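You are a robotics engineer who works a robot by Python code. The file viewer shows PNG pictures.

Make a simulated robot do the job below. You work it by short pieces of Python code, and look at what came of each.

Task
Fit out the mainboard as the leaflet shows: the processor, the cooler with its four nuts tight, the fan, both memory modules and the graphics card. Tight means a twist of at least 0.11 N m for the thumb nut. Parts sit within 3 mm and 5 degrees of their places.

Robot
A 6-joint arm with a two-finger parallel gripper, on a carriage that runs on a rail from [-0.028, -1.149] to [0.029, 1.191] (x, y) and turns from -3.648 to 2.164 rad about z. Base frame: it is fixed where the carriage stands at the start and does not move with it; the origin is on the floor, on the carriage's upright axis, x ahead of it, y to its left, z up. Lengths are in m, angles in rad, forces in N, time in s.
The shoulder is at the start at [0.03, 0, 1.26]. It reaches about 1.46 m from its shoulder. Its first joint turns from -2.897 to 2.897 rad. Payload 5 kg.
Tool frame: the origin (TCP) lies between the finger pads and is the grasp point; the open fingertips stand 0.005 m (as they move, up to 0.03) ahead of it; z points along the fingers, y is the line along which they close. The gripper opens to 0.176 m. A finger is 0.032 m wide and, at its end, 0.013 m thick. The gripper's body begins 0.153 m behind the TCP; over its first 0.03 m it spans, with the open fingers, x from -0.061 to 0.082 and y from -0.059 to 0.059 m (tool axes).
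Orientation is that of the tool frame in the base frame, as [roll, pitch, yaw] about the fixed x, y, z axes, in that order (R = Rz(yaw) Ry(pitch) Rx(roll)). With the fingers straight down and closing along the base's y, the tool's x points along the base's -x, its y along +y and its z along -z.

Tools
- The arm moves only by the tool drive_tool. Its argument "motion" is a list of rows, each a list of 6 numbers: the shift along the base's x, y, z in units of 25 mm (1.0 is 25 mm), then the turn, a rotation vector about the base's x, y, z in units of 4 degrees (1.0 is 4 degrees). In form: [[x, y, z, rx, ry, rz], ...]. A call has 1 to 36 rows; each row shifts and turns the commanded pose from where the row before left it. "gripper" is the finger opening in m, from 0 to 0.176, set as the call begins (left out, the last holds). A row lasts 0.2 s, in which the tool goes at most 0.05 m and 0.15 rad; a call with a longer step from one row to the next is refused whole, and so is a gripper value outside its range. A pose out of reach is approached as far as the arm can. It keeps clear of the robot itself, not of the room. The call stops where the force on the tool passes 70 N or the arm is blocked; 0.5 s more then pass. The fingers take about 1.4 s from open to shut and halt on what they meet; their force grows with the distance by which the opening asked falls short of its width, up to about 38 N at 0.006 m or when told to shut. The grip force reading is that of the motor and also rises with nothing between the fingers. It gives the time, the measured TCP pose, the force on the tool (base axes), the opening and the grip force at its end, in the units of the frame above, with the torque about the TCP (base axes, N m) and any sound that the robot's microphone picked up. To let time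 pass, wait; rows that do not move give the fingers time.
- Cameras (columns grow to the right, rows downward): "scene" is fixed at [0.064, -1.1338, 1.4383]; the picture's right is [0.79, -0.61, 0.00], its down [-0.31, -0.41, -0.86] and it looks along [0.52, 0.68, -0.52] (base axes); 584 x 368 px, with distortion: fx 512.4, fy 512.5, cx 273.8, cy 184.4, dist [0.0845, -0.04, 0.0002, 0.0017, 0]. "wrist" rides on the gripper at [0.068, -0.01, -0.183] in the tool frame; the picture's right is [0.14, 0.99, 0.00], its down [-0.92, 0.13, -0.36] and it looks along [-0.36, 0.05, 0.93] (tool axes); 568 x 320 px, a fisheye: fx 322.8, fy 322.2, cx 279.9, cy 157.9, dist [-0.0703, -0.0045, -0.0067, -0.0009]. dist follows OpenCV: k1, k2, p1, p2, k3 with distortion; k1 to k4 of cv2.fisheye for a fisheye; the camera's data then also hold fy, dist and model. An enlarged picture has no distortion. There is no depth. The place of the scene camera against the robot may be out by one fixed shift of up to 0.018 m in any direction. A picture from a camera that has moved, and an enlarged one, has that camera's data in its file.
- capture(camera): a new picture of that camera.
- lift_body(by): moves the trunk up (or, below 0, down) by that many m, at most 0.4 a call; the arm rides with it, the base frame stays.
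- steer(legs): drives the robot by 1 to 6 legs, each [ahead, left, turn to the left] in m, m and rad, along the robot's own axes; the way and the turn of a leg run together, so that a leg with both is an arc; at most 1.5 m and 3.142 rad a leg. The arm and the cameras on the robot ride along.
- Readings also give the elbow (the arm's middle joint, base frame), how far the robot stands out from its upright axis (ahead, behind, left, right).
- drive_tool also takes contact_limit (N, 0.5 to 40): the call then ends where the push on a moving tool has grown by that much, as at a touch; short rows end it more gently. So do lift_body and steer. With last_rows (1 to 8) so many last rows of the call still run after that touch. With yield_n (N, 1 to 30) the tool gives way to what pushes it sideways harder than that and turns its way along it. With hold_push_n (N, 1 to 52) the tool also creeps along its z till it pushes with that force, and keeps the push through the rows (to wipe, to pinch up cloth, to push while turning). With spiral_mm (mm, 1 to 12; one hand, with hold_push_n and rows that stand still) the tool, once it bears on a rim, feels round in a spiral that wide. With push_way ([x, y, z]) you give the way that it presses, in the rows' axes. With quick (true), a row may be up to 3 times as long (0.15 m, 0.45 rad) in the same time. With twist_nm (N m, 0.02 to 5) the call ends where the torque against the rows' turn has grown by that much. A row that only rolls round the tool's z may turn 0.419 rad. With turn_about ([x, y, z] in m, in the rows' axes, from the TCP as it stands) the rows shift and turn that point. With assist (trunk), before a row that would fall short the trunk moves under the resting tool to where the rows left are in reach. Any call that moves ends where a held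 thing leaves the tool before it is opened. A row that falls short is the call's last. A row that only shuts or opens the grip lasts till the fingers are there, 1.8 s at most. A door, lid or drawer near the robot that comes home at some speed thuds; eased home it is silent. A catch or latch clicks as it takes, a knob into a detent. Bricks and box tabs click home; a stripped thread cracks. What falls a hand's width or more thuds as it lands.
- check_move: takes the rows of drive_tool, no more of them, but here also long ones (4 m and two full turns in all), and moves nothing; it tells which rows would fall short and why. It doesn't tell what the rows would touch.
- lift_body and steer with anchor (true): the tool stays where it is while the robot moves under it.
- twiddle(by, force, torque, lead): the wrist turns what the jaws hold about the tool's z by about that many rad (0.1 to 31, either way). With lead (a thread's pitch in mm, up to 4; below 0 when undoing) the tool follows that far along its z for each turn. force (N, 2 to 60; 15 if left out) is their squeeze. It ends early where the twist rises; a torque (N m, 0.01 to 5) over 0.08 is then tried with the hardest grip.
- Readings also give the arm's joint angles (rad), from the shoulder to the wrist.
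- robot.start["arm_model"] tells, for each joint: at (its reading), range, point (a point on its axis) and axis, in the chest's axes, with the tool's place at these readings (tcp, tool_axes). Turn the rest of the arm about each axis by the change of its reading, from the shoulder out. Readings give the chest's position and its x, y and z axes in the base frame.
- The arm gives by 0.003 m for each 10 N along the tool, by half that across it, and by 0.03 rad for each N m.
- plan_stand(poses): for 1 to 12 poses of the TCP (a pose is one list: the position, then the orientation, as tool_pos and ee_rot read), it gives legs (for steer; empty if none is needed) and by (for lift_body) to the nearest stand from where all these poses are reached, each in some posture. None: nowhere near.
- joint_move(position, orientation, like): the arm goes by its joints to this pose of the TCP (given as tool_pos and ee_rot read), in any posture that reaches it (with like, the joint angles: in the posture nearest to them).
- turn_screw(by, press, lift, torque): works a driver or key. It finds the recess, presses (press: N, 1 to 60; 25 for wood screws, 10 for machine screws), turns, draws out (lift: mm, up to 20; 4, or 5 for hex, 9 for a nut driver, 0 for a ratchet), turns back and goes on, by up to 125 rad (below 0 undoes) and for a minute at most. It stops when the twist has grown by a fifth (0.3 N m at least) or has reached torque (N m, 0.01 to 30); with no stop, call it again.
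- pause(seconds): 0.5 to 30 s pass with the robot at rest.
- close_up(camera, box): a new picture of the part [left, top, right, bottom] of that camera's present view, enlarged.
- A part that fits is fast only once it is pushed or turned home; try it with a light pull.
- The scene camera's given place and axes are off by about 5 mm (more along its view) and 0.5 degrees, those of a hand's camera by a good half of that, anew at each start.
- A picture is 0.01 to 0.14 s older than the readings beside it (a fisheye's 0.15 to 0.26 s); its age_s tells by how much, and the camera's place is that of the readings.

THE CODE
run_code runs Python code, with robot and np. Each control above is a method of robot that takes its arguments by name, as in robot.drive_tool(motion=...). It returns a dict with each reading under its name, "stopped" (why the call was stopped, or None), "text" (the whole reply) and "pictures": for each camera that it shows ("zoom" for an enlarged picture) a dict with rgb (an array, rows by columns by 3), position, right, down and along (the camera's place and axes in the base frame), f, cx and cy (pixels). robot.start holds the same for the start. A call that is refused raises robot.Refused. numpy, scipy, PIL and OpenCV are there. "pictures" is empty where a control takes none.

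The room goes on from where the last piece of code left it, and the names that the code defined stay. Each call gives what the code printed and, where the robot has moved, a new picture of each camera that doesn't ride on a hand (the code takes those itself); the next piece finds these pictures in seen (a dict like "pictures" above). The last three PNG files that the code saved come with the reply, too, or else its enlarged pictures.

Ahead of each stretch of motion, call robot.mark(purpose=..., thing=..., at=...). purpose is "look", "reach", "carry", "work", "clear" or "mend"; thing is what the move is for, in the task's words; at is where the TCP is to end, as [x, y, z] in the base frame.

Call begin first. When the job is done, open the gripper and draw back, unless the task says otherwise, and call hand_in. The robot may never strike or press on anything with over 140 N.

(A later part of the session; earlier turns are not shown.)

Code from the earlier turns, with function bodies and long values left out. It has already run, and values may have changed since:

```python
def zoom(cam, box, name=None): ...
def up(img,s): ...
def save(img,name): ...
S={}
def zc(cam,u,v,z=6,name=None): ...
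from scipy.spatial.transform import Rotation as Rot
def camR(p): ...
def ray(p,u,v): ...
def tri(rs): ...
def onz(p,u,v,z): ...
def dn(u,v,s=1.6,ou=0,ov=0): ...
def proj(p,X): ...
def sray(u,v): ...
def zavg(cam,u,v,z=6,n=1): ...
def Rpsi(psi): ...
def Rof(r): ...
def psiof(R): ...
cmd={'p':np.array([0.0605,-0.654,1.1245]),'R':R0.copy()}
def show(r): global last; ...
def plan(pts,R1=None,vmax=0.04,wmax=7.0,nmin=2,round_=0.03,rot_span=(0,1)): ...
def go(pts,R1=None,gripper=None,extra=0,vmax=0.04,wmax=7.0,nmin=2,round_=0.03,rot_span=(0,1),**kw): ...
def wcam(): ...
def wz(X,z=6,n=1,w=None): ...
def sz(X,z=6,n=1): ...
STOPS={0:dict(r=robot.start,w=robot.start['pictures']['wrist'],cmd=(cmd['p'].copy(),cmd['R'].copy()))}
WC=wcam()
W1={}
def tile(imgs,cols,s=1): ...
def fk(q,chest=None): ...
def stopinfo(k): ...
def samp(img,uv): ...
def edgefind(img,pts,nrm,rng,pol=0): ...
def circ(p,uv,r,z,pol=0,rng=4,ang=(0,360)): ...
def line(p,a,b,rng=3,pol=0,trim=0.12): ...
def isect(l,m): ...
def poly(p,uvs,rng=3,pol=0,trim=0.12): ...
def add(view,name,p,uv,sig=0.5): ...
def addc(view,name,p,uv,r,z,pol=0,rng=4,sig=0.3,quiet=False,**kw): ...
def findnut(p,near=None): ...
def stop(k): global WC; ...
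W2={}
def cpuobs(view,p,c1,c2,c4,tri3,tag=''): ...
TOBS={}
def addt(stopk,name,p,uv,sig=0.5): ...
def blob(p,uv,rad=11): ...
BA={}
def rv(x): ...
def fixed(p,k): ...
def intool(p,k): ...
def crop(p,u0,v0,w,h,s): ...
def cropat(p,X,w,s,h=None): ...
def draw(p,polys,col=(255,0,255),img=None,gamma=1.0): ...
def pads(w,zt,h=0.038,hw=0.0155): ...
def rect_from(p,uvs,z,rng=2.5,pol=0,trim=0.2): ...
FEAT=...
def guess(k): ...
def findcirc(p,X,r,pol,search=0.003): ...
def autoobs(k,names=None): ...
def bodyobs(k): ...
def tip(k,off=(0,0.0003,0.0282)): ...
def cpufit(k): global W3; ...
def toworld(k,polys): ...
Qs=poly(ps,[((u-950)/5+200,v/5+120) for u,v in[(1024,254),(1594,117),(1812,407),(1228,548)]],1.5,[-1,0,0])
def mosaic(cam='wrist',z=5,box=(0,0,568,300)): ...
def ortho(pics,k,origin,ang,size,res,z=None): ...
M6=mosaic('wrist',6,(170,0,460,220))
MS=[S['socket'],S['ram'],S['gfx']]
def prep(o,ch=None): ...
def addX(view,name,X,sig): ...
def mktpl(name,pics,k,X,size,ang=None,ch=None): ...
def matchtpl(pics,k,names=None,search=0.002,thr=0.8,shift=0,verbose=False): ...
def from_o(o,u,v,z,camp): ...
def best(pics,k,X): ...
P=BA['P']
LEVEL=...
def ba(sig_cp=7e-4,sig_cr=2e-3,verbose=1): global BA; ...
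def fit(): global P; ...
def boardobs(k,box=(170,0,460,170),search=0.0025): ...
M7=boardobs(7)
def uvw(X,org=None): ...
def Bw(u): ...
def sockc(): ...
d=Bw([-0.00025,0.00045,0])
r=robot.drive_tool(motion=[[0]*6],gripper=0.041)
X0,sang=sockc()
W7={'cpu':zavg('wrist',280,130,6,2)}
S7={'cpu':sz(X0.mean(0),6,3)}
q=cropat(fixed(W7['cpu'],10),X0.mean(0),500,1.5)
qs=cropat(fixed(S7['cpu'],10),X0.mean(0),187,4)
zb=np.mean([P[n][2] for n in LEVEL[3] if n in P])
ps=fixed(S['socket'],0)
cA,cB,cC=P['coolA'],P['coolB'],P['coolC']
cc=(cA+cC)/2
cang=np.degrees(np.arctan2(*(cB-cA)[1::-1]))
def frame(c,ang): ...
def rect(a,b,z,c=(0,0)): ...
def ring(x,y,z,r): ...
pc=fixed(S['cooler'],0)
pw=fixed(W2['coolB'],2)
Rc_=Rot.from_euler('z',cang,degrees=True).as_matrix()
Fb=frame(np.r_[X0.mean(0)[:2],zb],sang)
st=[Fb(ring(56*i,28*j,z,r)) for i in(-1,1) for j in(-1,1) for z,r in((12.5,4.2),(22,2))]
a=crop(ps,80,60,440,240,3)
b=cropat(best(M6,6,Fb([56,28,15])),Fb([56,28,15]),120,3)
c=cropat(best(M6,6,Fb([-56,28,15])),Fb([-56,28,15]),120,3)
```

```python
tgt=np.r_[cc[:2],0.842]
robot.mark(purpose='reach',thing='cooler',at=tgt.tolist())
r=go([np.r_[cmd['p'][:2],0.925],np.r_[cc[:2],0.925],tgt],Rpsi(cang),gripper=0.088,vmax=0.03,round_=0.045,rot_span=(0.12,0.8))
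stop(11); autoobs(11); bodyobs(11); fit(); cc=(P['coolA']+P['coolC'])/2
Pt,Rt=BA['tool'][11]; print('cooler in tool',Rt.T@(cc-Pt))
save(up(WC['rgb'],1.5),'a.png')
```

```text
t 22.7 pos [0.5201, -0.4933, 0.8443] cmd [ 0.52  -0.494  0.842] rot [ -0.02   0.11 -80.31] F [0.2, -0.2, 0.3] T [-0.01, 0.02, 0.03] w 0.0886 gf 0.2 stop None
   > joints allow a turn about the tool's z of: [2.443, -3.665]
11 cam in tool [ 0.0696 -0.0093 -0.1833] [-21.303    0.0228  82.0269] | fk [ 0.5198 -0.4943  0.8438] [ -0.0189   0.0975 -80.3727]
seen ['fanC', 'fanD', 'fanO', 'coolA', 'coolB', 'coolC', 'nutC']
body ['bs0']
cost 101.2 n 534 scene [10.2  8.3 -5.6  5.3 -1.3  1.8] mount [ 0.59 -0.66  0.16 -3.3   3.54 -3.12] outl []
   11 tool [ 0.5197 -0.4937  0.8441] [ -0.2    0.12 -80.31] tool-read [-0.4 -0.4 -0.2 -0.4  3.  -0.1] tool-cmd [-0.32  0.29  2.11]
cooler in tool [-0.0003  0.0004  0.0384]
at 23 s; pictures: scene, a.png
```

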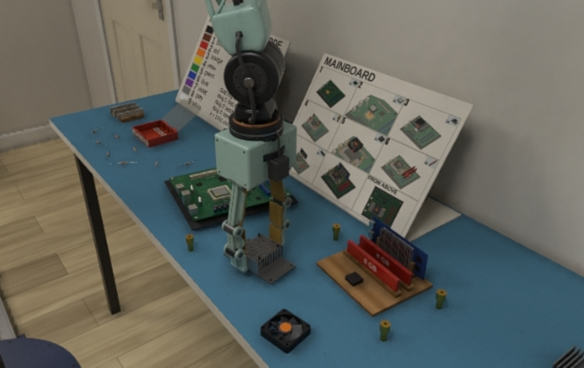

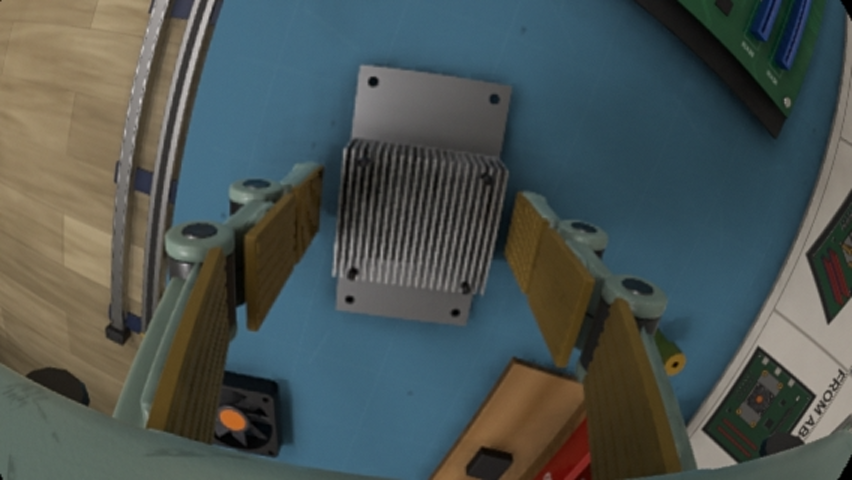

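```python
r=robot.drive_tool(motion=[[0]*6],gripper=0.060); show(r)
assert 0.063<r['width']<0.071
for n in('coolA','coolB','coolC'): FEAT.pop(n)
X0,sang=sockc(); sc0=X0.mean(0)
robot.mark(purpose='carry',thing='cooler',at=[sc0[0],sc0[1],0.8745])
r=go([np.r_[cmd['p'][:2],0.925],np.r_[sc0[:2]-[0,0.0006],0.925],np.r_[sc0[:2]-[0,0.0006],0.889]],Rpsi(sang),vmax=0.025,round_=0.035,rot_span=(0.12,0.8),extra=1)
stop(12); M12=boardobs(12,(170,0,480,250)); bodyobs(12); fit(); X0,sang=sockc()
def bframe():
    zb=np.mean([P[n][2] for n in LEVEL[3] if n in P]); return frame(np.r_[X0.mean(0)[:2],zb],sang)
def coolfit(k,M,zt=0.0384):
    Fb=bframe(); ims=[];D=[]
    for i,j in((1,1),(1,-1),(-1,1),(-1,-1)):
        X=tip(k,[0.056*i-0.0003,0.028*j,zt]); p=fixed(wz(X),k); uv,s=findcirc(p,X,.0026,[1,0,0],0.002); c,rr,e=circ(p,uv,.0026,X[2],0,2); H=onz(p,*c,X[2])
        d=uvw(H,Fb([-56*i,28*j,23.5]))*1e3; D.append(d); print(i,j,d,'r %.2f e %.2f'%(rr*1e3,e),'in tool',(H-BA['tool'][k][0])@BA['tool'][k][1])
        ims.append(draw(cropat(p,H,110,3),[frame(H,0)(ring(0,0,0,2.6))],gamma=.7))
    return np.array(D),ims
D,ims=coolfit(12,M12)
save(tile(ims,4),'a.png'); save(tile([WC['rgb'],sz(sc0+[0,0,.02])['rgb']],2,1.5),'b.png')
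```

```text
t 23.4 pos [0.5196, -0.4937, 0.8432] cmd [ 0.52  -0.494  0.842] rot [ -0.02   0.11 -80.31] F [0.7, -0.3, 0.5] T [0.05, -0.01, 0.04] w 0.0682 gf 26.1 stop None
   > mean force: [-0.44, 0.0, -0.16]
   > joints allow a turn about the tool's z of: [2.443, -3.665]
t 27.2 pos [0.5768, -0.2692, 0.8916] cmd [ 0.5749 -0.2698  0.889 ] rot [  0.26   0.06 -12.07] F [0.6, 0.3, -2.5] T [-0.02, -0.02, -0.01] w 0.0678 gf 36.5 stop None
   > joints allow a turn about the tool's z of: [3.316, -2.793]
12 cam in tool [ 0.0684 -0.0085 -0.1832] [-21.1303   0.0168  82.0612] | fk [ 0.5769 -0.2698  0.891 ] [  0.2394   0.0294 -12.0639]
12 matched ['p1', 'p2', 'p6', 'p9', 'p10', 'p14', 'p15', 'p16', 'c1', 'c3', 'RAM2', 'key1', 'key2']
body ['bs0', 'bs1', 'bs2', 'bs3']
cost 148.9 n 568 scene [ 9.   8.6 -5.7  5.6 -1.6  0.6] mount [ 0.94 -0.23  0.17 -3.3   4.05 -1.83] outl [((1, 'bs0', 'scene'), [-1.1, -3.2]), ((11, 'bs0', 'scene'), [0.4, 6.6])]
   12 tool [ 0.5766 -0.2693  0.8918] [  0.55   0.02 -12.06] tool-read [-0.2 -0.1  0.2  4.8 -1.7  0.1] tool-cmd [1.74 0.49 2.83]
cost 114.1 n 566 scene [ 9.8  8.5 -6.4  6.  -1.8  1. ] mount [ 0.7  -0.26  0.17 -3.67  3.77 -2.12] outl []
   12 tool [ 0.5764 -0.2694  0.8921] [  0.38   0.04 -12.07] tool-read [-0.4 -0.2  0.5  2.  -0.7 -0.1] tool-cmd [1.55 0.37 3.15]
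1 1 [0.8582 0.6676 9.4899] r 2.65 e 0.12 in tool [0.0562 0.0286 0.0384]
1 -1 [0.8947 0.4981 9.1169] r 2.63 e 0.13 in tool [ 0.0563 -0.0275  0.0384]
-1 1 [1.1647 0.8455 9.407 ] r 2.64 e 0.06 in tool [-0.0561  0.0286  0.0384]
-1 -1 [1.1074 0.6532 9.0341] r 2.63 e 0.05 in tool [-0.0559 -0.0276  0.0384]
at 27 s; pictures: scene, a.png, b.png
```

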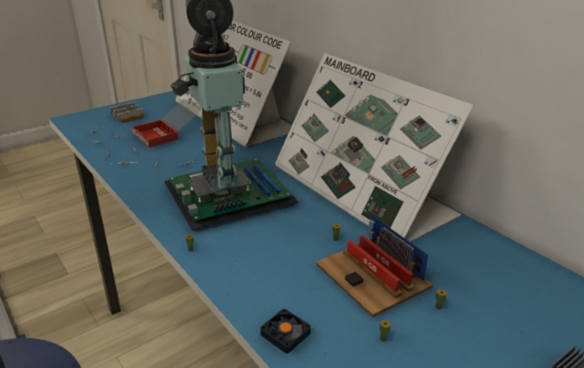

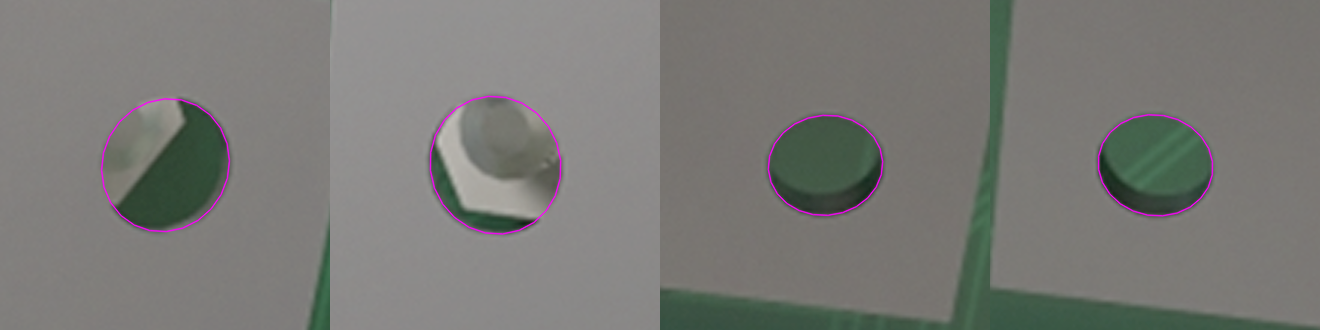

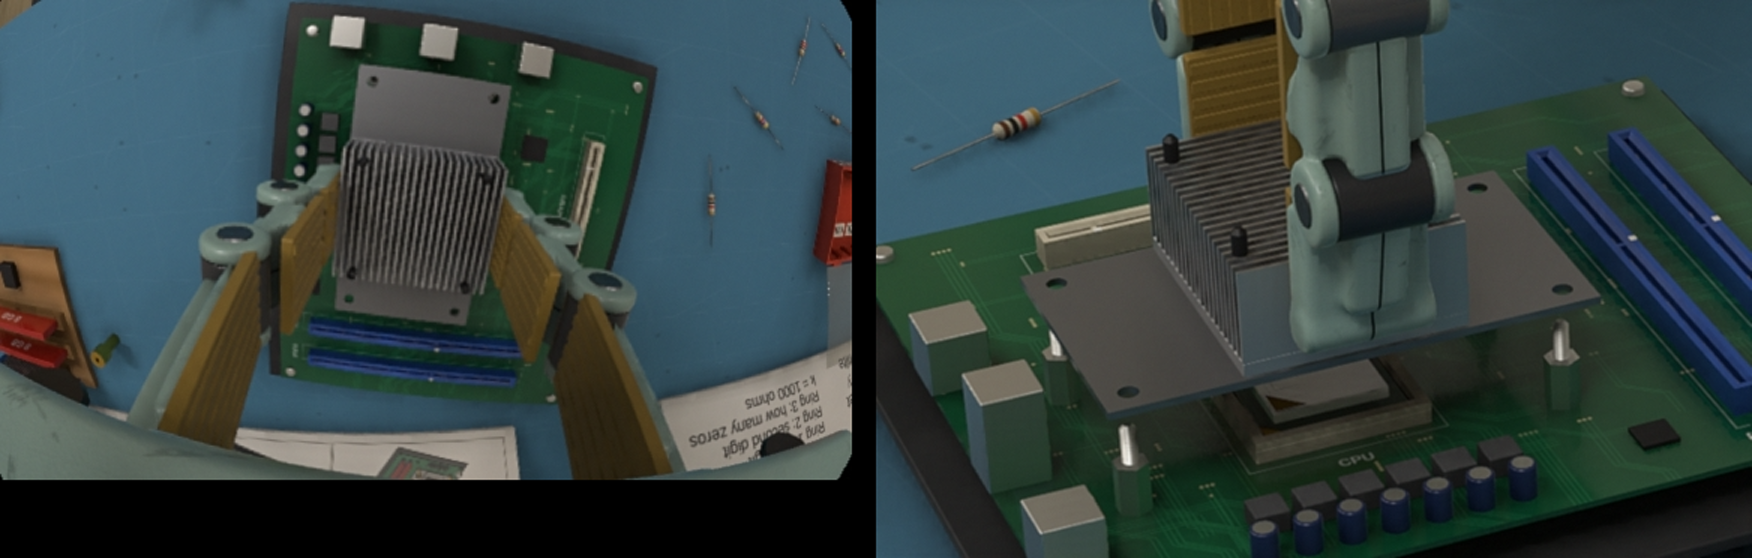

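```python
d=Bw([-0.0005,-0.0006,0])
r=go([cmd['p']+d+[0,0,-0.004],cmd['p']+d+[0,0,-0.0215]],vmax=0.0025,round_=0.002,contact_limit=10)
stop(13); M13=boardobs(13,(170,0,480,250)); bodyobs(13); fit(); X0,sang=sockc()
D,ims=coolfit(13,M13)
save(tile(ims,4),'a.png'); save(tile([sz(sc0+[0,0,.02])['rgb']],1,1.5),'b.png')
```

```text
t 29.9 pos [0.5758, -0.2709, 0.8744] cmd [ 0.5743 -0.2703  0.8675] rot [  0.03   0.   -12.18] F [-1.0, 0.1, -0.5] T [0.05, 0.03, 0.0] w 0.0678 gf 37.3 stop stopped in row 11: the force on the tool changed by as much as was asked; the commanded pose now lies on the row's line, as far along as the tool got
   > joints allow a turn about the tool's z of: [3.316, -2.793]
   > stopped in row 11: the force on the tool changed by as much as was asked; the commanded pose now lies on the row's line, as far along as the tool got
13 cam in tool [ 0.0671 -0.0065 -0.1827] [-21.0969  -0.0548  81.9586] | fk [ 0.5748 -0.2692  0.8728] [  0.0145   0.2671 -12.084 ]
13 matched ['p1', 'p6', 'p9', 'p10', 'p13', 'p14', 'p15', 'p16', 'c1', 'c3', 'RAM2', 'key1']
body ['bs0', 'bs1', 'bs2', 'bs3']
cost 123.6 n 598 scene [ 9.6  8.8 -6.2  5.8 -1.7  0.8] mount [ 0.82 -0.12  0.21 -3.54  3.5  -1.99] outl []
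   13 tool [ 0.5764 -0.27    0.8742] [ -0.09   0.04 -12.12] tool-read [ 0.6  0.9 -0.2 -2.   1.1  1. ] tool-cmd [2.14 0.25 6.73]
1 1 [ 2.6091 -1.221  -8.6065] r 2.52 e 0.25 in tool [0.0546 0.0277 0.0384]
1 -1 [ 0.2427  0.2797 -8.5182] r 2.72 e 0.00 in tool [ 0.057  -0.0268  0.0384]
-1 1 [ 2.8082 -0.8195 -8.6756] r 2.53 e 0.19 in tool [-0.0576  0.028   0.0384]
-1 -1 [ 2.4703  1.7123 -8.5873] r 2.73 e 0.20 in tool [-0.0572 -0.0255  0.0384]
at 30 s; pictures: scene, a.png, b.png
```

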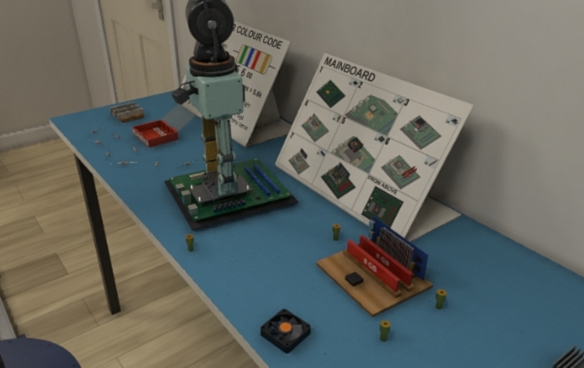

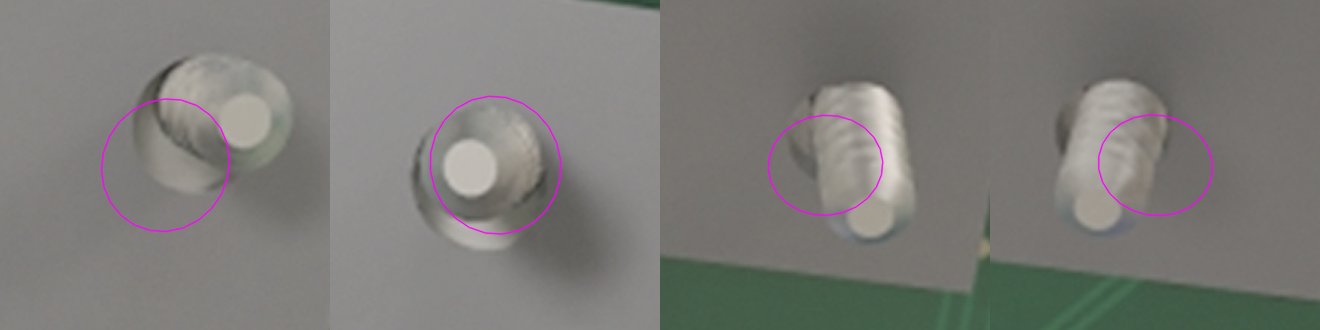

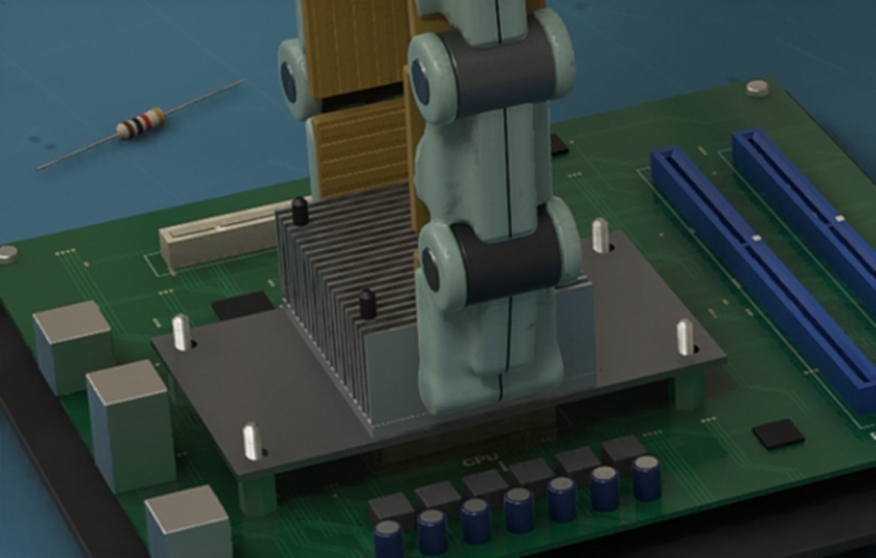

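```python
Fb=bframe(); STUD={}
for i,j in((-1,1),(-1,-1),(1,1),(1,-1)):
    X=Fb([56*i,28*j,23.3]); p=fixed(wz(X),13); uv,s=findcirc(p,X,.001,[-1,0,0],0.0012); c,rr,e=circ(p,uv,.001,X[2],[-1,0,0],2); H=onz(p,*c,X[2]); print(i,j,uvw(H,X)*1e3,rr,e)
o3=ortho(M13,13,Fb([35,28,0]),sang,(0.25,0.22),0.00022); save(draw(o3,[],gamma=.7),'a.png')
cmd['p'][2]=0.8715
nB=P['nutB']; tgt=np.r_[nB[:2],nB[2]-0.008+0.0295-0.002]
robot.mark(purpose='clear',thing='cooler',at=[cmd['p'][0],cmd['p'][1],0.93])
r=robot.drive_tool(motion=[[0]*6],gripper=0.082); show(r)
r=go([np.r_[cmd['p'][:2],0.925],np.r_[cmd['p'][:2]*0.7+nB[:2]*0.3,0.925]],Rpsi(0),vmax=0.03,round_=0.025,rot_span=(0.4,1))
robot.mark(purpose='reach',thing='thumb nut',at=tgt.tolist())
r=go([np.r_[nB[:2],0.92],tgt+[0,0,0.018]],Rpsi(33),gripper=0.032,vmax=0.025,round_=0.03,rot_span=(0,0.85))
stop(14); autoobs(14); M14=boardobs(14,(300,100,560,300)); bodyobs(14); fit(); X0,sang=sockc()
Pt,Rt=BA['tool'][14]; print('nut in tool',Rt.T@(P['nutB']-Pt))
save(tile([WC['rgb'],sz(nB)['rgb']],2,1.5),'b.png')
```

```text
-1 1 [0.0255 0.1759 0.    ] 0.001003507608809886 0.04143879227228604
-1 -1 [ 0.014  -0.0087  0.    ] 0.0010098831749315981 0.026389985928437713
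1 1 [-1.6377  0.7661  0.    ] 0.0009404394631474456 0.13647143223737848
1 -1 [0.2232 0.0135 0.    ] 0.0010006218809924315 0.05546992590279881
t 30.4 pos [0.5762, -0.2694, 0.8742] cmd [ 0.5743 -0.2703  0.8715] rot [  0.03   0.   -12.18] F [0.2, 0.1, -0.8] T [0.02, 0.0, 0.0] w 0.0819 gf 0.1 stop None
   > mean force: [-0.18, 0.02, -0.09]
   > joints allow a turn about the tool's z of: [3.316, -2.793]
t 32.0 pos [0.5346, -0.3027, 0.9274] cmd [ 0.5323 -0.3033  0.925 ] rot [ 0.09 -0.06 -0.09] F [-0.1, -0.2, 0.3] T [0.06, -0.02, -0.01] w 0.0819 gf 0.0 stop None
   > joints allow a turn about the tool's z of: [3.491, -2.443]
t 34.2 pos [0.4345, -0.3798, 0.8733] cmd [ 0.4344 -0.3804  0.8702] rot [ 0.03  0.17 33.21] F [-0.6, -0.4, -0.1] T [-0.01, 0.04, -0.03] w 0.0318 gf 0.0 stop None
   > joints allow a turn about the tool's z of: [5.934, -3.316]
14 cam in tool [ 0.0667 -0.0094 -0.1818] [-21.3475   0.08    82.1773] | fk [ 0.4346 -0.3796  0.8719] [ 0.1364  0.0645 33.068 ]
seen ['nutB', 'nutC']
14 matched []
body ['bs0', 'bs1', 'bs2', 'bs3']
cost 154.4 n 610 scene [10.3  8.9 -6.6  5.7 -1.8  1.1] mount [ 0.52  0.16  0.31 -2.41  2.83 -2.29] outl []
   14 tool [ 0.4358 -0.3788  0.8725] [-0.06 -0.18 33.18] tool-read [ 1.3  1.  -0.8  2.  -6.  -0.4] tool-cmd [1.33 1.61 2.29]
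nut in tool [ 0.0023 -0.0012  0.0396]
at 34 s; pictures: scene, a.png, b.png
```

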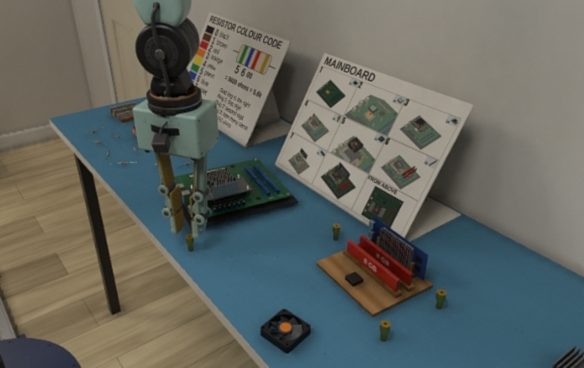

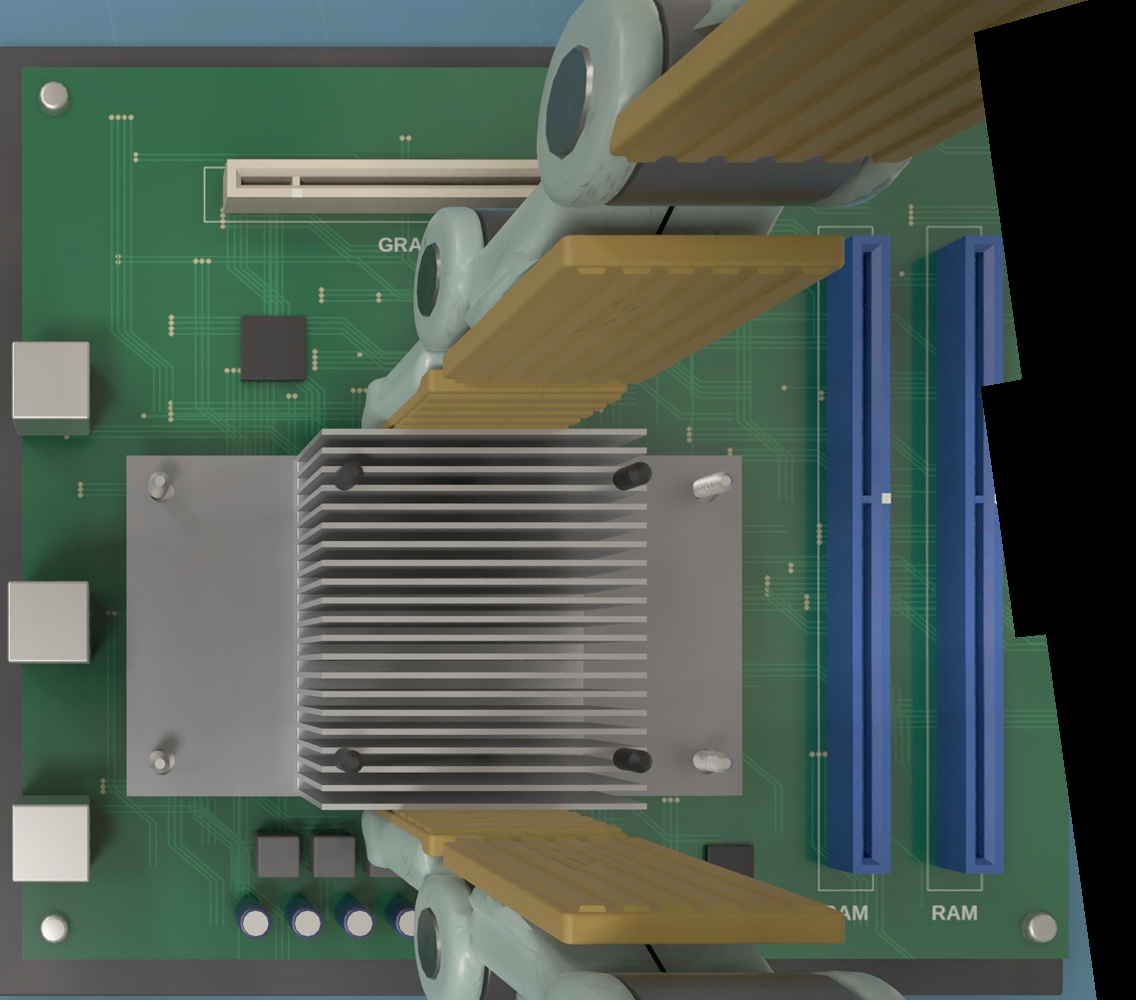

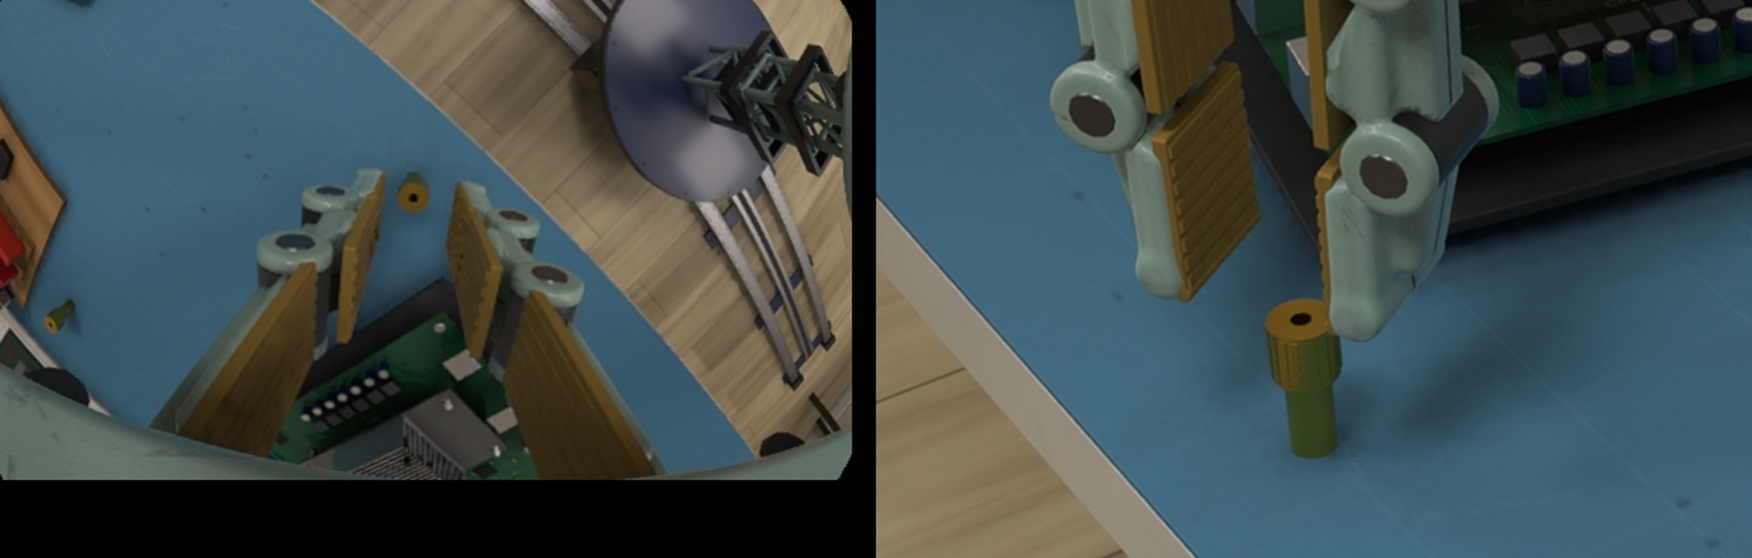

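```python
def o3X(u,v,dz):
    # pixel of the old top view -> board frame of the present fit
    Fb=bframe(); X=Fb([35+(u-o3['cx'])*0.22,28-(v-o3['cy'])*0.22,0]); c=BA['cam'][13][0]; d=X-c; return c+d*(X[2]+dz/1e3-c[2])/d[2]
spec2={'q1':(121,117,0,8,4),'q2':(135,157,0,4,6),'q4':(315,360,0,3,7),'q5':(80,489,0,4,6),'q6':(103,786,0,3.5,6),'q8':(671,801,0,6,2),'q9':(791,568,0,4,5),'gkey':(297,188,9,5,6),'c5':(207,170,0,5,5)}
for n,(u,v,dz,a,b) in spec2.items(): mktpl(n,M13,13,o3X(u,v,dz),(a/1e3,b/1e3),sang)
LEVEL[3]+=[n for n in spec2 if n!='gkey']
CIRC={'cap1':(255,921,11,.00265),'cap2':(306,921,11,.00265),'cap3':(358,921,11,.00265)}
def circobs(k,M,names,X0s={}):
    got=[]
    for n in names:
        r,pol=FEAT[n]; X=BA['P'].get(n,X0s.get(n)); p=best(M,k,X); uv=proj(p,X)[0]
        if not(30<uv[0]<p['rgb'].shape[1]-30 and 30<uv[1]<p['rgb'].shape[0]-30): continue
        uv,s=findcirc(p,X,r,pol,0.0025)
        if s<12: continue
        c,rr,e=circ(p,uv,r,X[2],pol,2)
        if abs(rr/r-1)<0.12 and e<0.2: add('S' if p['cam']=='scene' else k,n,p,c,0.4); got.append((n,round(rr*1e3,2)))
    print(k,got)
XS={n:o3X(u,v,dz) for n,(u,v,dz,r) in CIRC.items()}
for i in range(4,8): XS['cap%d'%i]=XS['cap1']+(XS['cap3']-XS['cap1'])/2*(i-1)
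CAPS=list(XS)
for n in CAPS: FEAT[n]=(.0027,[-1,0,0])
M14b=mosaic('wrist',6,(190,200,360,310))
for k,M in((13,M13),(12,M12),(6,M6),(0,MS),(1,[W1['b2']]),(14,M14b)): circobs(k,M,CAPS,XS)
LEVEL.append(CAPS)
for k,M in((12,M12),(6,M6),(7,M7),(0,MS)): matchtpl(M,k,list(spec2),0.0015,0.85)
fit(); X0,sang=sockc(); print(BA['T']); Pt,Rt=BA['tool'][14]; print('nut in tool',Rt.T@(P['nutB']-Pt))
W14={'f':zavg('wrist',280,140,6,2)};S14={'f':sz(nB+[0,0,.025],6,3)}
qa=cropat(intool(W14['f'],14),[0,0,.02],440,2);qb=cropat(intool(S14['f'],14),[0,0,.02],220,4)
save(tile([draw(q,pads(.0318,.028,.044),gamma=.7) for q in(qa,qb)],2),'a.png')
```

```text
13 [('cap1', np.float64(2.62)), ('cap2', np.float64(2.62)), ('cap3', np.float64(2.62)), ('cap4', np.float64(2.59))]
12 [('cap1', np.float64(2.61)), ('cap2', np.float64(2.61)), ('cap3', np.float64(2.61)), ('cap4', np.float64(2.61))]
6 [('cap3', np.float64(2.63)), ('cap4', np.float64(2.62)), ('cap5', np.float64(2.63)), ('cap6', np.float64(2.62)), ('cap7', np.float64(2.38))]
0 [('cap1', np.float64(2.71)), ('cap2', np.float64(2.7)), ('cap3', np.float64(2.7)), ('cap4', np.float64(2.71)), ('cap5', np.float64(2.7)), ('cap6', np.float64(2.71)), ('cap7', np.float64(2.7))]
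1 [('cap1', np.float64(2.71)), ('cap2', np.float64(2.72)), ('cap3', np.float64(2.74)), ('cap4', np.float64(2.73)), ('cap5', np.float64(2.74)), ('cap6', np.float64(2.74)), ('cap7', np.float64(2.68))]
14 [('cap1', np.float64(2.61)), ('cap2', np.float64(2.6)), ('cap3', np.float64(2.62)), ('cap4', np.float64(2.62)), ('cap5', np.float64(2.62)), ('cap6', np.float64(2.62)), ('cap7', np.float64(2.61))]
12 matched ['q1', 'q2', 'q4', 'q5', 'q6', 'gkey', 'c5']
6 matched ['q2', 'q4', 'q5', 'q9', 'gkey', 'c5']
7 matched ['q2', 'q4', 'q5', 'q9', 'gkey']
S matched ['q1', 'q2', 'q4', 'q8', 'q9', 'c5']
cost 218.9 n 744 scene [10.3  8.9 -6.7  5.8 -1.8  1.1] mount [ 0.52  0.09  0.31 -2.73  2.89 -2.23] outl [((13, 'cap4'), [-2.2, 11.3]), ((6, 'cap7'), [9.1, 1.1])]
   14 tool [ 0.4358 -0.3787  0.8728] [ 0.05 -0.26 33.15] tool-read [ 1.3  1.1 -0.5  4.4 -6.2 -1.1] tool-cmd [1.41 1.72 2.65]
cost 175.4 n 740 scene [10.3  9.  -6.6  5.7 -1.7  1. ] mount [ 0.58  0.09  0.31 -2.78  2.71 -2.18] outl []
   14 tool [ 0.4358 -0.3787  0.8729] [ 0.06 -0.28 33.15] tool-read [ 1.3  1.1 -0.4  4.7 -6.4 -1. ] tool-cmd [1.37 1.69 2.71]
{'bs0': array([ 0.0316, -0.0594, -0.2254]), 'bs1': array([-0.0304, -0.0594, -0.2254]), 'bs2': array([-0.0306, -0.0591, -0.1662]), 'bs3': array([ 0.0315, -0.0591, -0.1663])}
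nut in tool [ 0.0022 -0.0012  0.0401]
at 34 s; pictures: a.png
```

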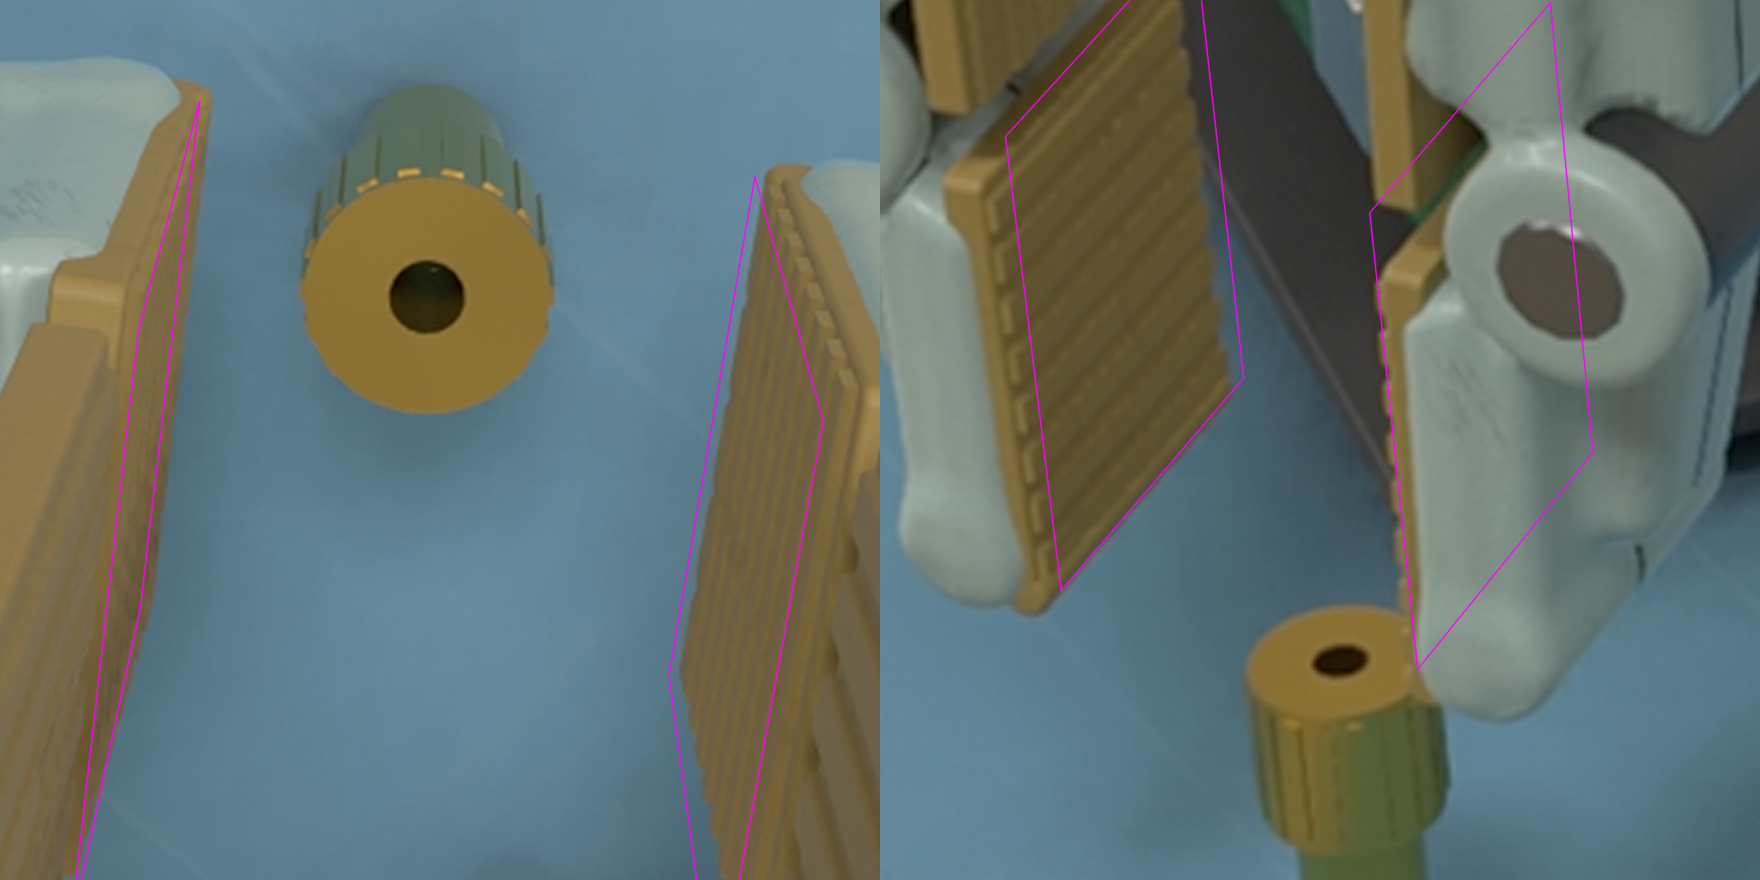

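```python
for k in list(TOBS):
    if k[0]==14: TOBS.pop(k)
fit(); X0,sang=sockc(); print(BA['T']); Pt,Rt=BA['tool'][14]; print('nut in tool',Rt.T@(P['nutB']-Pt))
qa=cropat(intool(W14['f'],14),[0,0,.02],440,1.5);qb=cropat(intool(S14['f'],14),[0,0,.02],220,3)
GC=np.array([0.0004,0.0006,0])
save(tile([draw(q,[np.array(p)+GC for p in pads(.0318,.028,.044,.016)],gamma=.7) for q in(qa,qb)],2),'a.png')
for k in STOPS: print(k,np.round((BA['tool'][k][0]-STOPS[k]['cmd'][0])*1e3,1),np.round((BA['tool'][k][0]-STOPS[k]['r']['tool_pos'])*1e3,1),np.round((BA['tool'][k][0]-fk(STOPS[k]['r']['joint angles'],STOPS[k]['r']['chest position'])[0])*1e3,1),np.round(Rot.from_matrix(BA['tool'][k][1]@Rof(STOPS[k]['r']).T).as_rotvec()*1e3,1))
```

```text
cost 153.9 n 732 scene [10.3  8.8 -6.7  5.8 -1.7  1.2] mount [ 0.55 -0.1   0.31 -3.32  3.02 -2.4 ] outl []
   14 tool [ 0.4356 -0.3788  0.874 ] [ 0.06 -0.   33.19] tool-read [ 1.1  1.   0.7  2.  -2.3 -0.3] tool-cmd [1.19 1.62 3.83]
{'bs0': array([ 0.0315, -0.0594, -0.2255]), 'bs1': array([-0.0305, -0.0595, -0.2256]), 'bs2': array([-0.0305, -0.0594, -0.1666]), 'bs3': array([ 0.0314, -0.0593, -0.1665])}
nut in tool [ 0.0019 -0.0012  0.0413]
0 [ 0.6 -0.   0. ] [ 1.3  0.1 -0.6] [ 0.1 -0.5  1.3] [ 0.4  0.2 -0.1]
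1 [-0.3  1.5 -0.4] [0.7 0.8 0.1] [0.6 0.5 0.2] [-0.3  2.8 -2.6]
2 [ 0.4 -0.1 -0.3] [-0.2  0.9  0.9] [-0.2 -0.9  1.5] [ 0.1  2.8 -0.7]
3 [ 1.9 -0.8  0.2] [-0.3 -1.3 -0.3] [ 0.9 -0.2  1.5] [ 3.  -3.4 -0.1]
4 [0.7 0.1 1.1] [-0.3 -0.6  0.2] [-0.4 -0.7  1.1] [ 0.5 -1.   0.4]
5 [ 0.6 -0.1  1.4] [ 0.7 -0.1  0.8] [-0.3 -0.4  1. ] [-0.9 -0.   0.2]
6 [-0.9  1.4  3.6] [-0.1  1.   1.3] [-0.3  0.3  3. ] [1.  2.4 1.4]
7 [-0.5  2.   2.3] [-0.6 -0.1 -0.9] [-1.   0.5  1.5] [-0.9  0.1  0.2]
8 [-0.6  0.4  4.2] [ 0.1  1.9 -1.1] [0.7 0.7 1. ] [-1.3 -0.5  0.3]
9 [0.1 0.6 5.3] [ 0.1  0.2 -0.6] [-0.6  1.2  1. ] [0.5 0.9 1.4]
10 [0.8 1.4 2. ] [ 1.5  0.3 -0.1] [-0.6  0.9  0.9] [ 1.1 -0.9 -1.1]
11 [-0.5  0.4  1.7] [-0.6 -0.3 -0.6] [-0.4  0.7 -0.1] [-0.9  1.  -0.2]
12 [1.3 0.1 3.1] [-0.6 -0.5  0.5] [-0.6  0.1  1. ] [ 2.8 -0.2  0.2]
13 [1.9 0.1 6.5] [ 0.3  0.8 -0.4] [ 1.3 -0.9  1.3] [-2.2  1.3  1. ]
14 [1.2 1.6 3.8] [1.1 1.  0.7] [1.  0.9 2.1] [ 2.  -2.3 -0.3]
at 34 s; pictures: a.png
```

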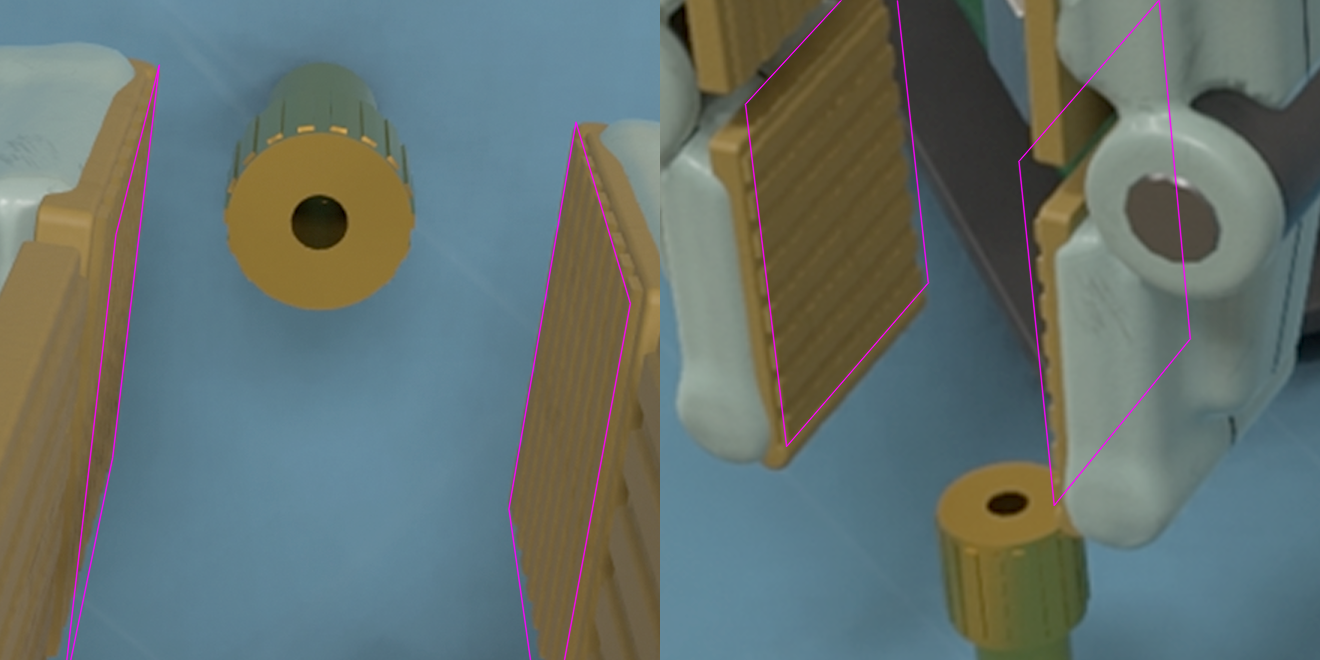

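```python
GC=np.array([0.0001,0.0006,0]); EM=np.array([0.0005,0.0007,0.0026])
def corr(k,target,off,gain=0.7):
    e=BA['tool'][k][0]-STOPS[k]['cmd'][0]-EM
    return np.array(target)-tip(k,off)+(1-gain)*e*[1,1,0]
d=corr(14,P['nutB'],GC+[0,0,0.0215]); print(d)
r=go([cmd['p']+d*[1,1,0.5],cmd['p']+d],vmax=0.008,round_=0.005)
def nutin(k,n=None,zt=None):
    X=P[n] if n else tip(k,GC+[0,0,zt]); p=fixed(wz(X),k); uv=findnut(p,proj(p,X)[0]); c,rr,e=circ(p,uv,.0024,X[2],[1,0,0],3); c2,r2,e2=circ(p,c,.0078,X[2],[-1,0,0],4)
    H=onz(p,*c,X[2]); Pt,Rt=BA['tool'][k]; t=Rt.T@(H-Pt); print('nut in tool',t-GC,'r hole %.3f top %.3f'%(rr*1e3,r2*1e3)); return t,p
stop(15); autoobs(15,['nutB','nutC']+CAPS); fit(); t,p=nutin(15,'nutB')
```

```text
[-0.0003 -0.0022 -0.0198]
t 35.3 pos [0.4342, -0.3816, 0.8532] cmd [ 0.4341 -0.3826  0.8504] rot [-0.03  0.06 33.21] F [0.1, 0.1, 0.3] T [-0.05, 0.03, 0.01] w 0.0318 gf 0.1 stop None
   > joints allow a turn about the tool's z of: [6.109, -3.491]
15 cam in tool [ 0.0652 -0.0089 -0.1815] [-21.3405   0.0303  82.1473] | fk [ 0.4345 -0.3805  0.8511] [ 0.1466  0.0246 33.0682]
seen ['nutB', 'nutC', 'cap1', 'cap2', 'cap3', 'cap4', 'cap5', 'cap6', 'cap7']
cost 163.9 n 750 scene [10.2  8.8 -6.7  5.8 -1.8  1.2] mount [ 0.53 -0.14  0.41 -3.41  2.91 -2.18] outl []
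   15 tool [ 0.4356 -0.3811  0.8524] [-0.    0.04 33.06] tool-read [ 1.4  0.5 -0.8  0.7 -0.  -2.6] tool-cmd [1.51 1.54 1.98]
nut in tool [0.0006 0.0001 0.0197] r hole 2.322 top 7.535
at 35 s; pictures: scene, 349_zoom.png, 350_zoom.png, 351_zoom.png
```

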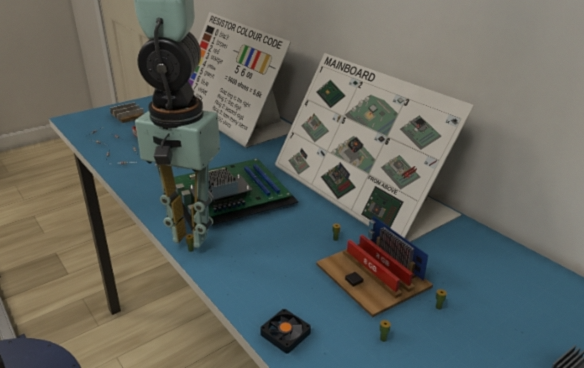

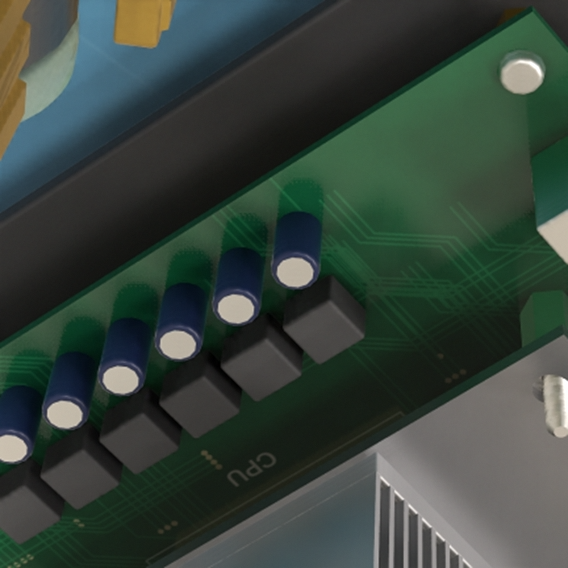

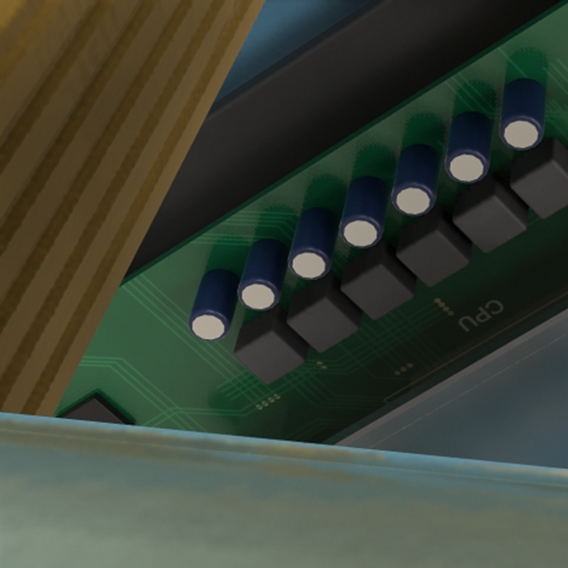

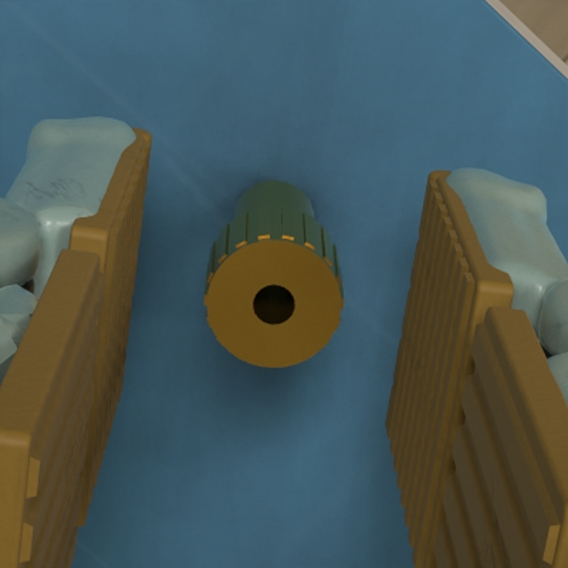

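```python
r=robot.drive_tool(motion=[[0]*6],gripper=0.012); show(r)
assert 0.013<r['width']<0.018
FEAT.pop('nutB'); nz=t[2]
def studX(i,j,z=23.3): return bframe()([56*i,28*j,z])
def carry_nut(i,j,t,psi,zc=0.925,via=[]):
    X=studX(i,j); R=Rpsi(psi); hov=X+[0,0,0.007]-R@(t+[0,0,0.034])-EM
    robot.mark(purpose='carry',thing='thumb nut',at=(hov-[0,0,0.008]).tolist())
    return go([np.r_[cmd['p'][:2],zc]]+via+[np.r_[hov[:2],zc],hov],R,vmax=0.03,round_=0.03,rot_span=(0.15,0.85))
r=carry_nut(-1,-1,t,33)
def nutlook(k,i,j,nz,box=(150,0,480,290)):
    global X0,sang
    stop(k); M=boardobs(k,box); circobs(k,M,CAPS); fit(); X0,sang=sockc()
    t,p=nutin(k,None,nz); X=studX(i,j); T=tip(k,t); B=tip(k,t+[0,0,0.034]); print('top',uvw(T,X)*1e3,'bottom',uvw(B,X)*1e3)
    ps=fixed(sz(X+[0,0,0.015],6,3),k)
    mod=[frame(T,0)(ring(0,0,0,7.5)),frame(B,0)(ring(0,0,0,5)),frame(X,0)(ring(0,0,0,1))]
    save(tile([draw(cropat(p,(T+B)/2,300,2.4),mod,gamma=.7),draw(cropat(ps,(T+B)/2-[0,0,.005],180,4),mod,gamma=.7)],2),'a.png'); return t,T,B,p,ps
t,T,B,pw,ps=nutlook(16,-1,-1,nz)
```

```text
t 36.5 pos [0.434, -0.3819, 0.8532] cmd [ 0.4341 -0.3826  0.8504] rot [-0.03  0.06 33.21] F [-0.8, 1.5, -0.8] T [0.01, 0.03, 0.03] w 0.015 gf 15.1 stop None
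   > mean force: [-0.1, -0.27, -0.2]
   > joints allow a turn about the tool's z of: [6.109, -3.491]
t 39.4 pos [0.5166, -0.2843, 0.9042] cmd [ 0.5153 -0.2857  0.9021] rot [-0.03  0.06 33.21] F [-0.8, -0.2, -0.4] T [0.03, 0.02, 0.01] w 0.015 gf 14.4 stop None
   > joints allow a turn about the tool's z of: [4.189, -1.92]
16 cam in tool [ 0.0692 -0.0095 -0.1833] [-21.2901   0.0534  82.0978] | fk [ 0.5162 -0.2857  0.9042] [ 0.0363  0.0022 33.1834]
16 matched ['p4', 'p5', 'p9', 'c2', 'c3', 'q8']
16 [('cap1', np.float64(2.63)), ('cap2', np.float64(2.63)), ('cap3', np.float64(2.64)), ('cap4', np.float64(2.64)), ('cap5', np.float64(2.64)), ('cap6', np.float64(2.64)), ('cap7', np.float64(2.63))]
cost 169.2 n 776 scene [10.2  8.8 -6.5  5.6 -1.7  1.3] mount [ 0.64 -0.21  0.4  -3.28  2.58 -2.22] outl []
   16 tool [ 0.517  -0.285   0.9048] [-0.04 -0.1  33.13] tool-read [ 0.4 -0.7  0.6  1.4 -2.4 -1.4] tool-cmd [1.79 0.66 2.72]
nut in tool [ 0.0005 -0.0002  0.0197] r hole 2.339 top 7.545
top [ 1.6717  0.0053 41.2013] bottom [1.7313 0.0321 7.2014]
at 39 s; pictures: scene, a.png
```

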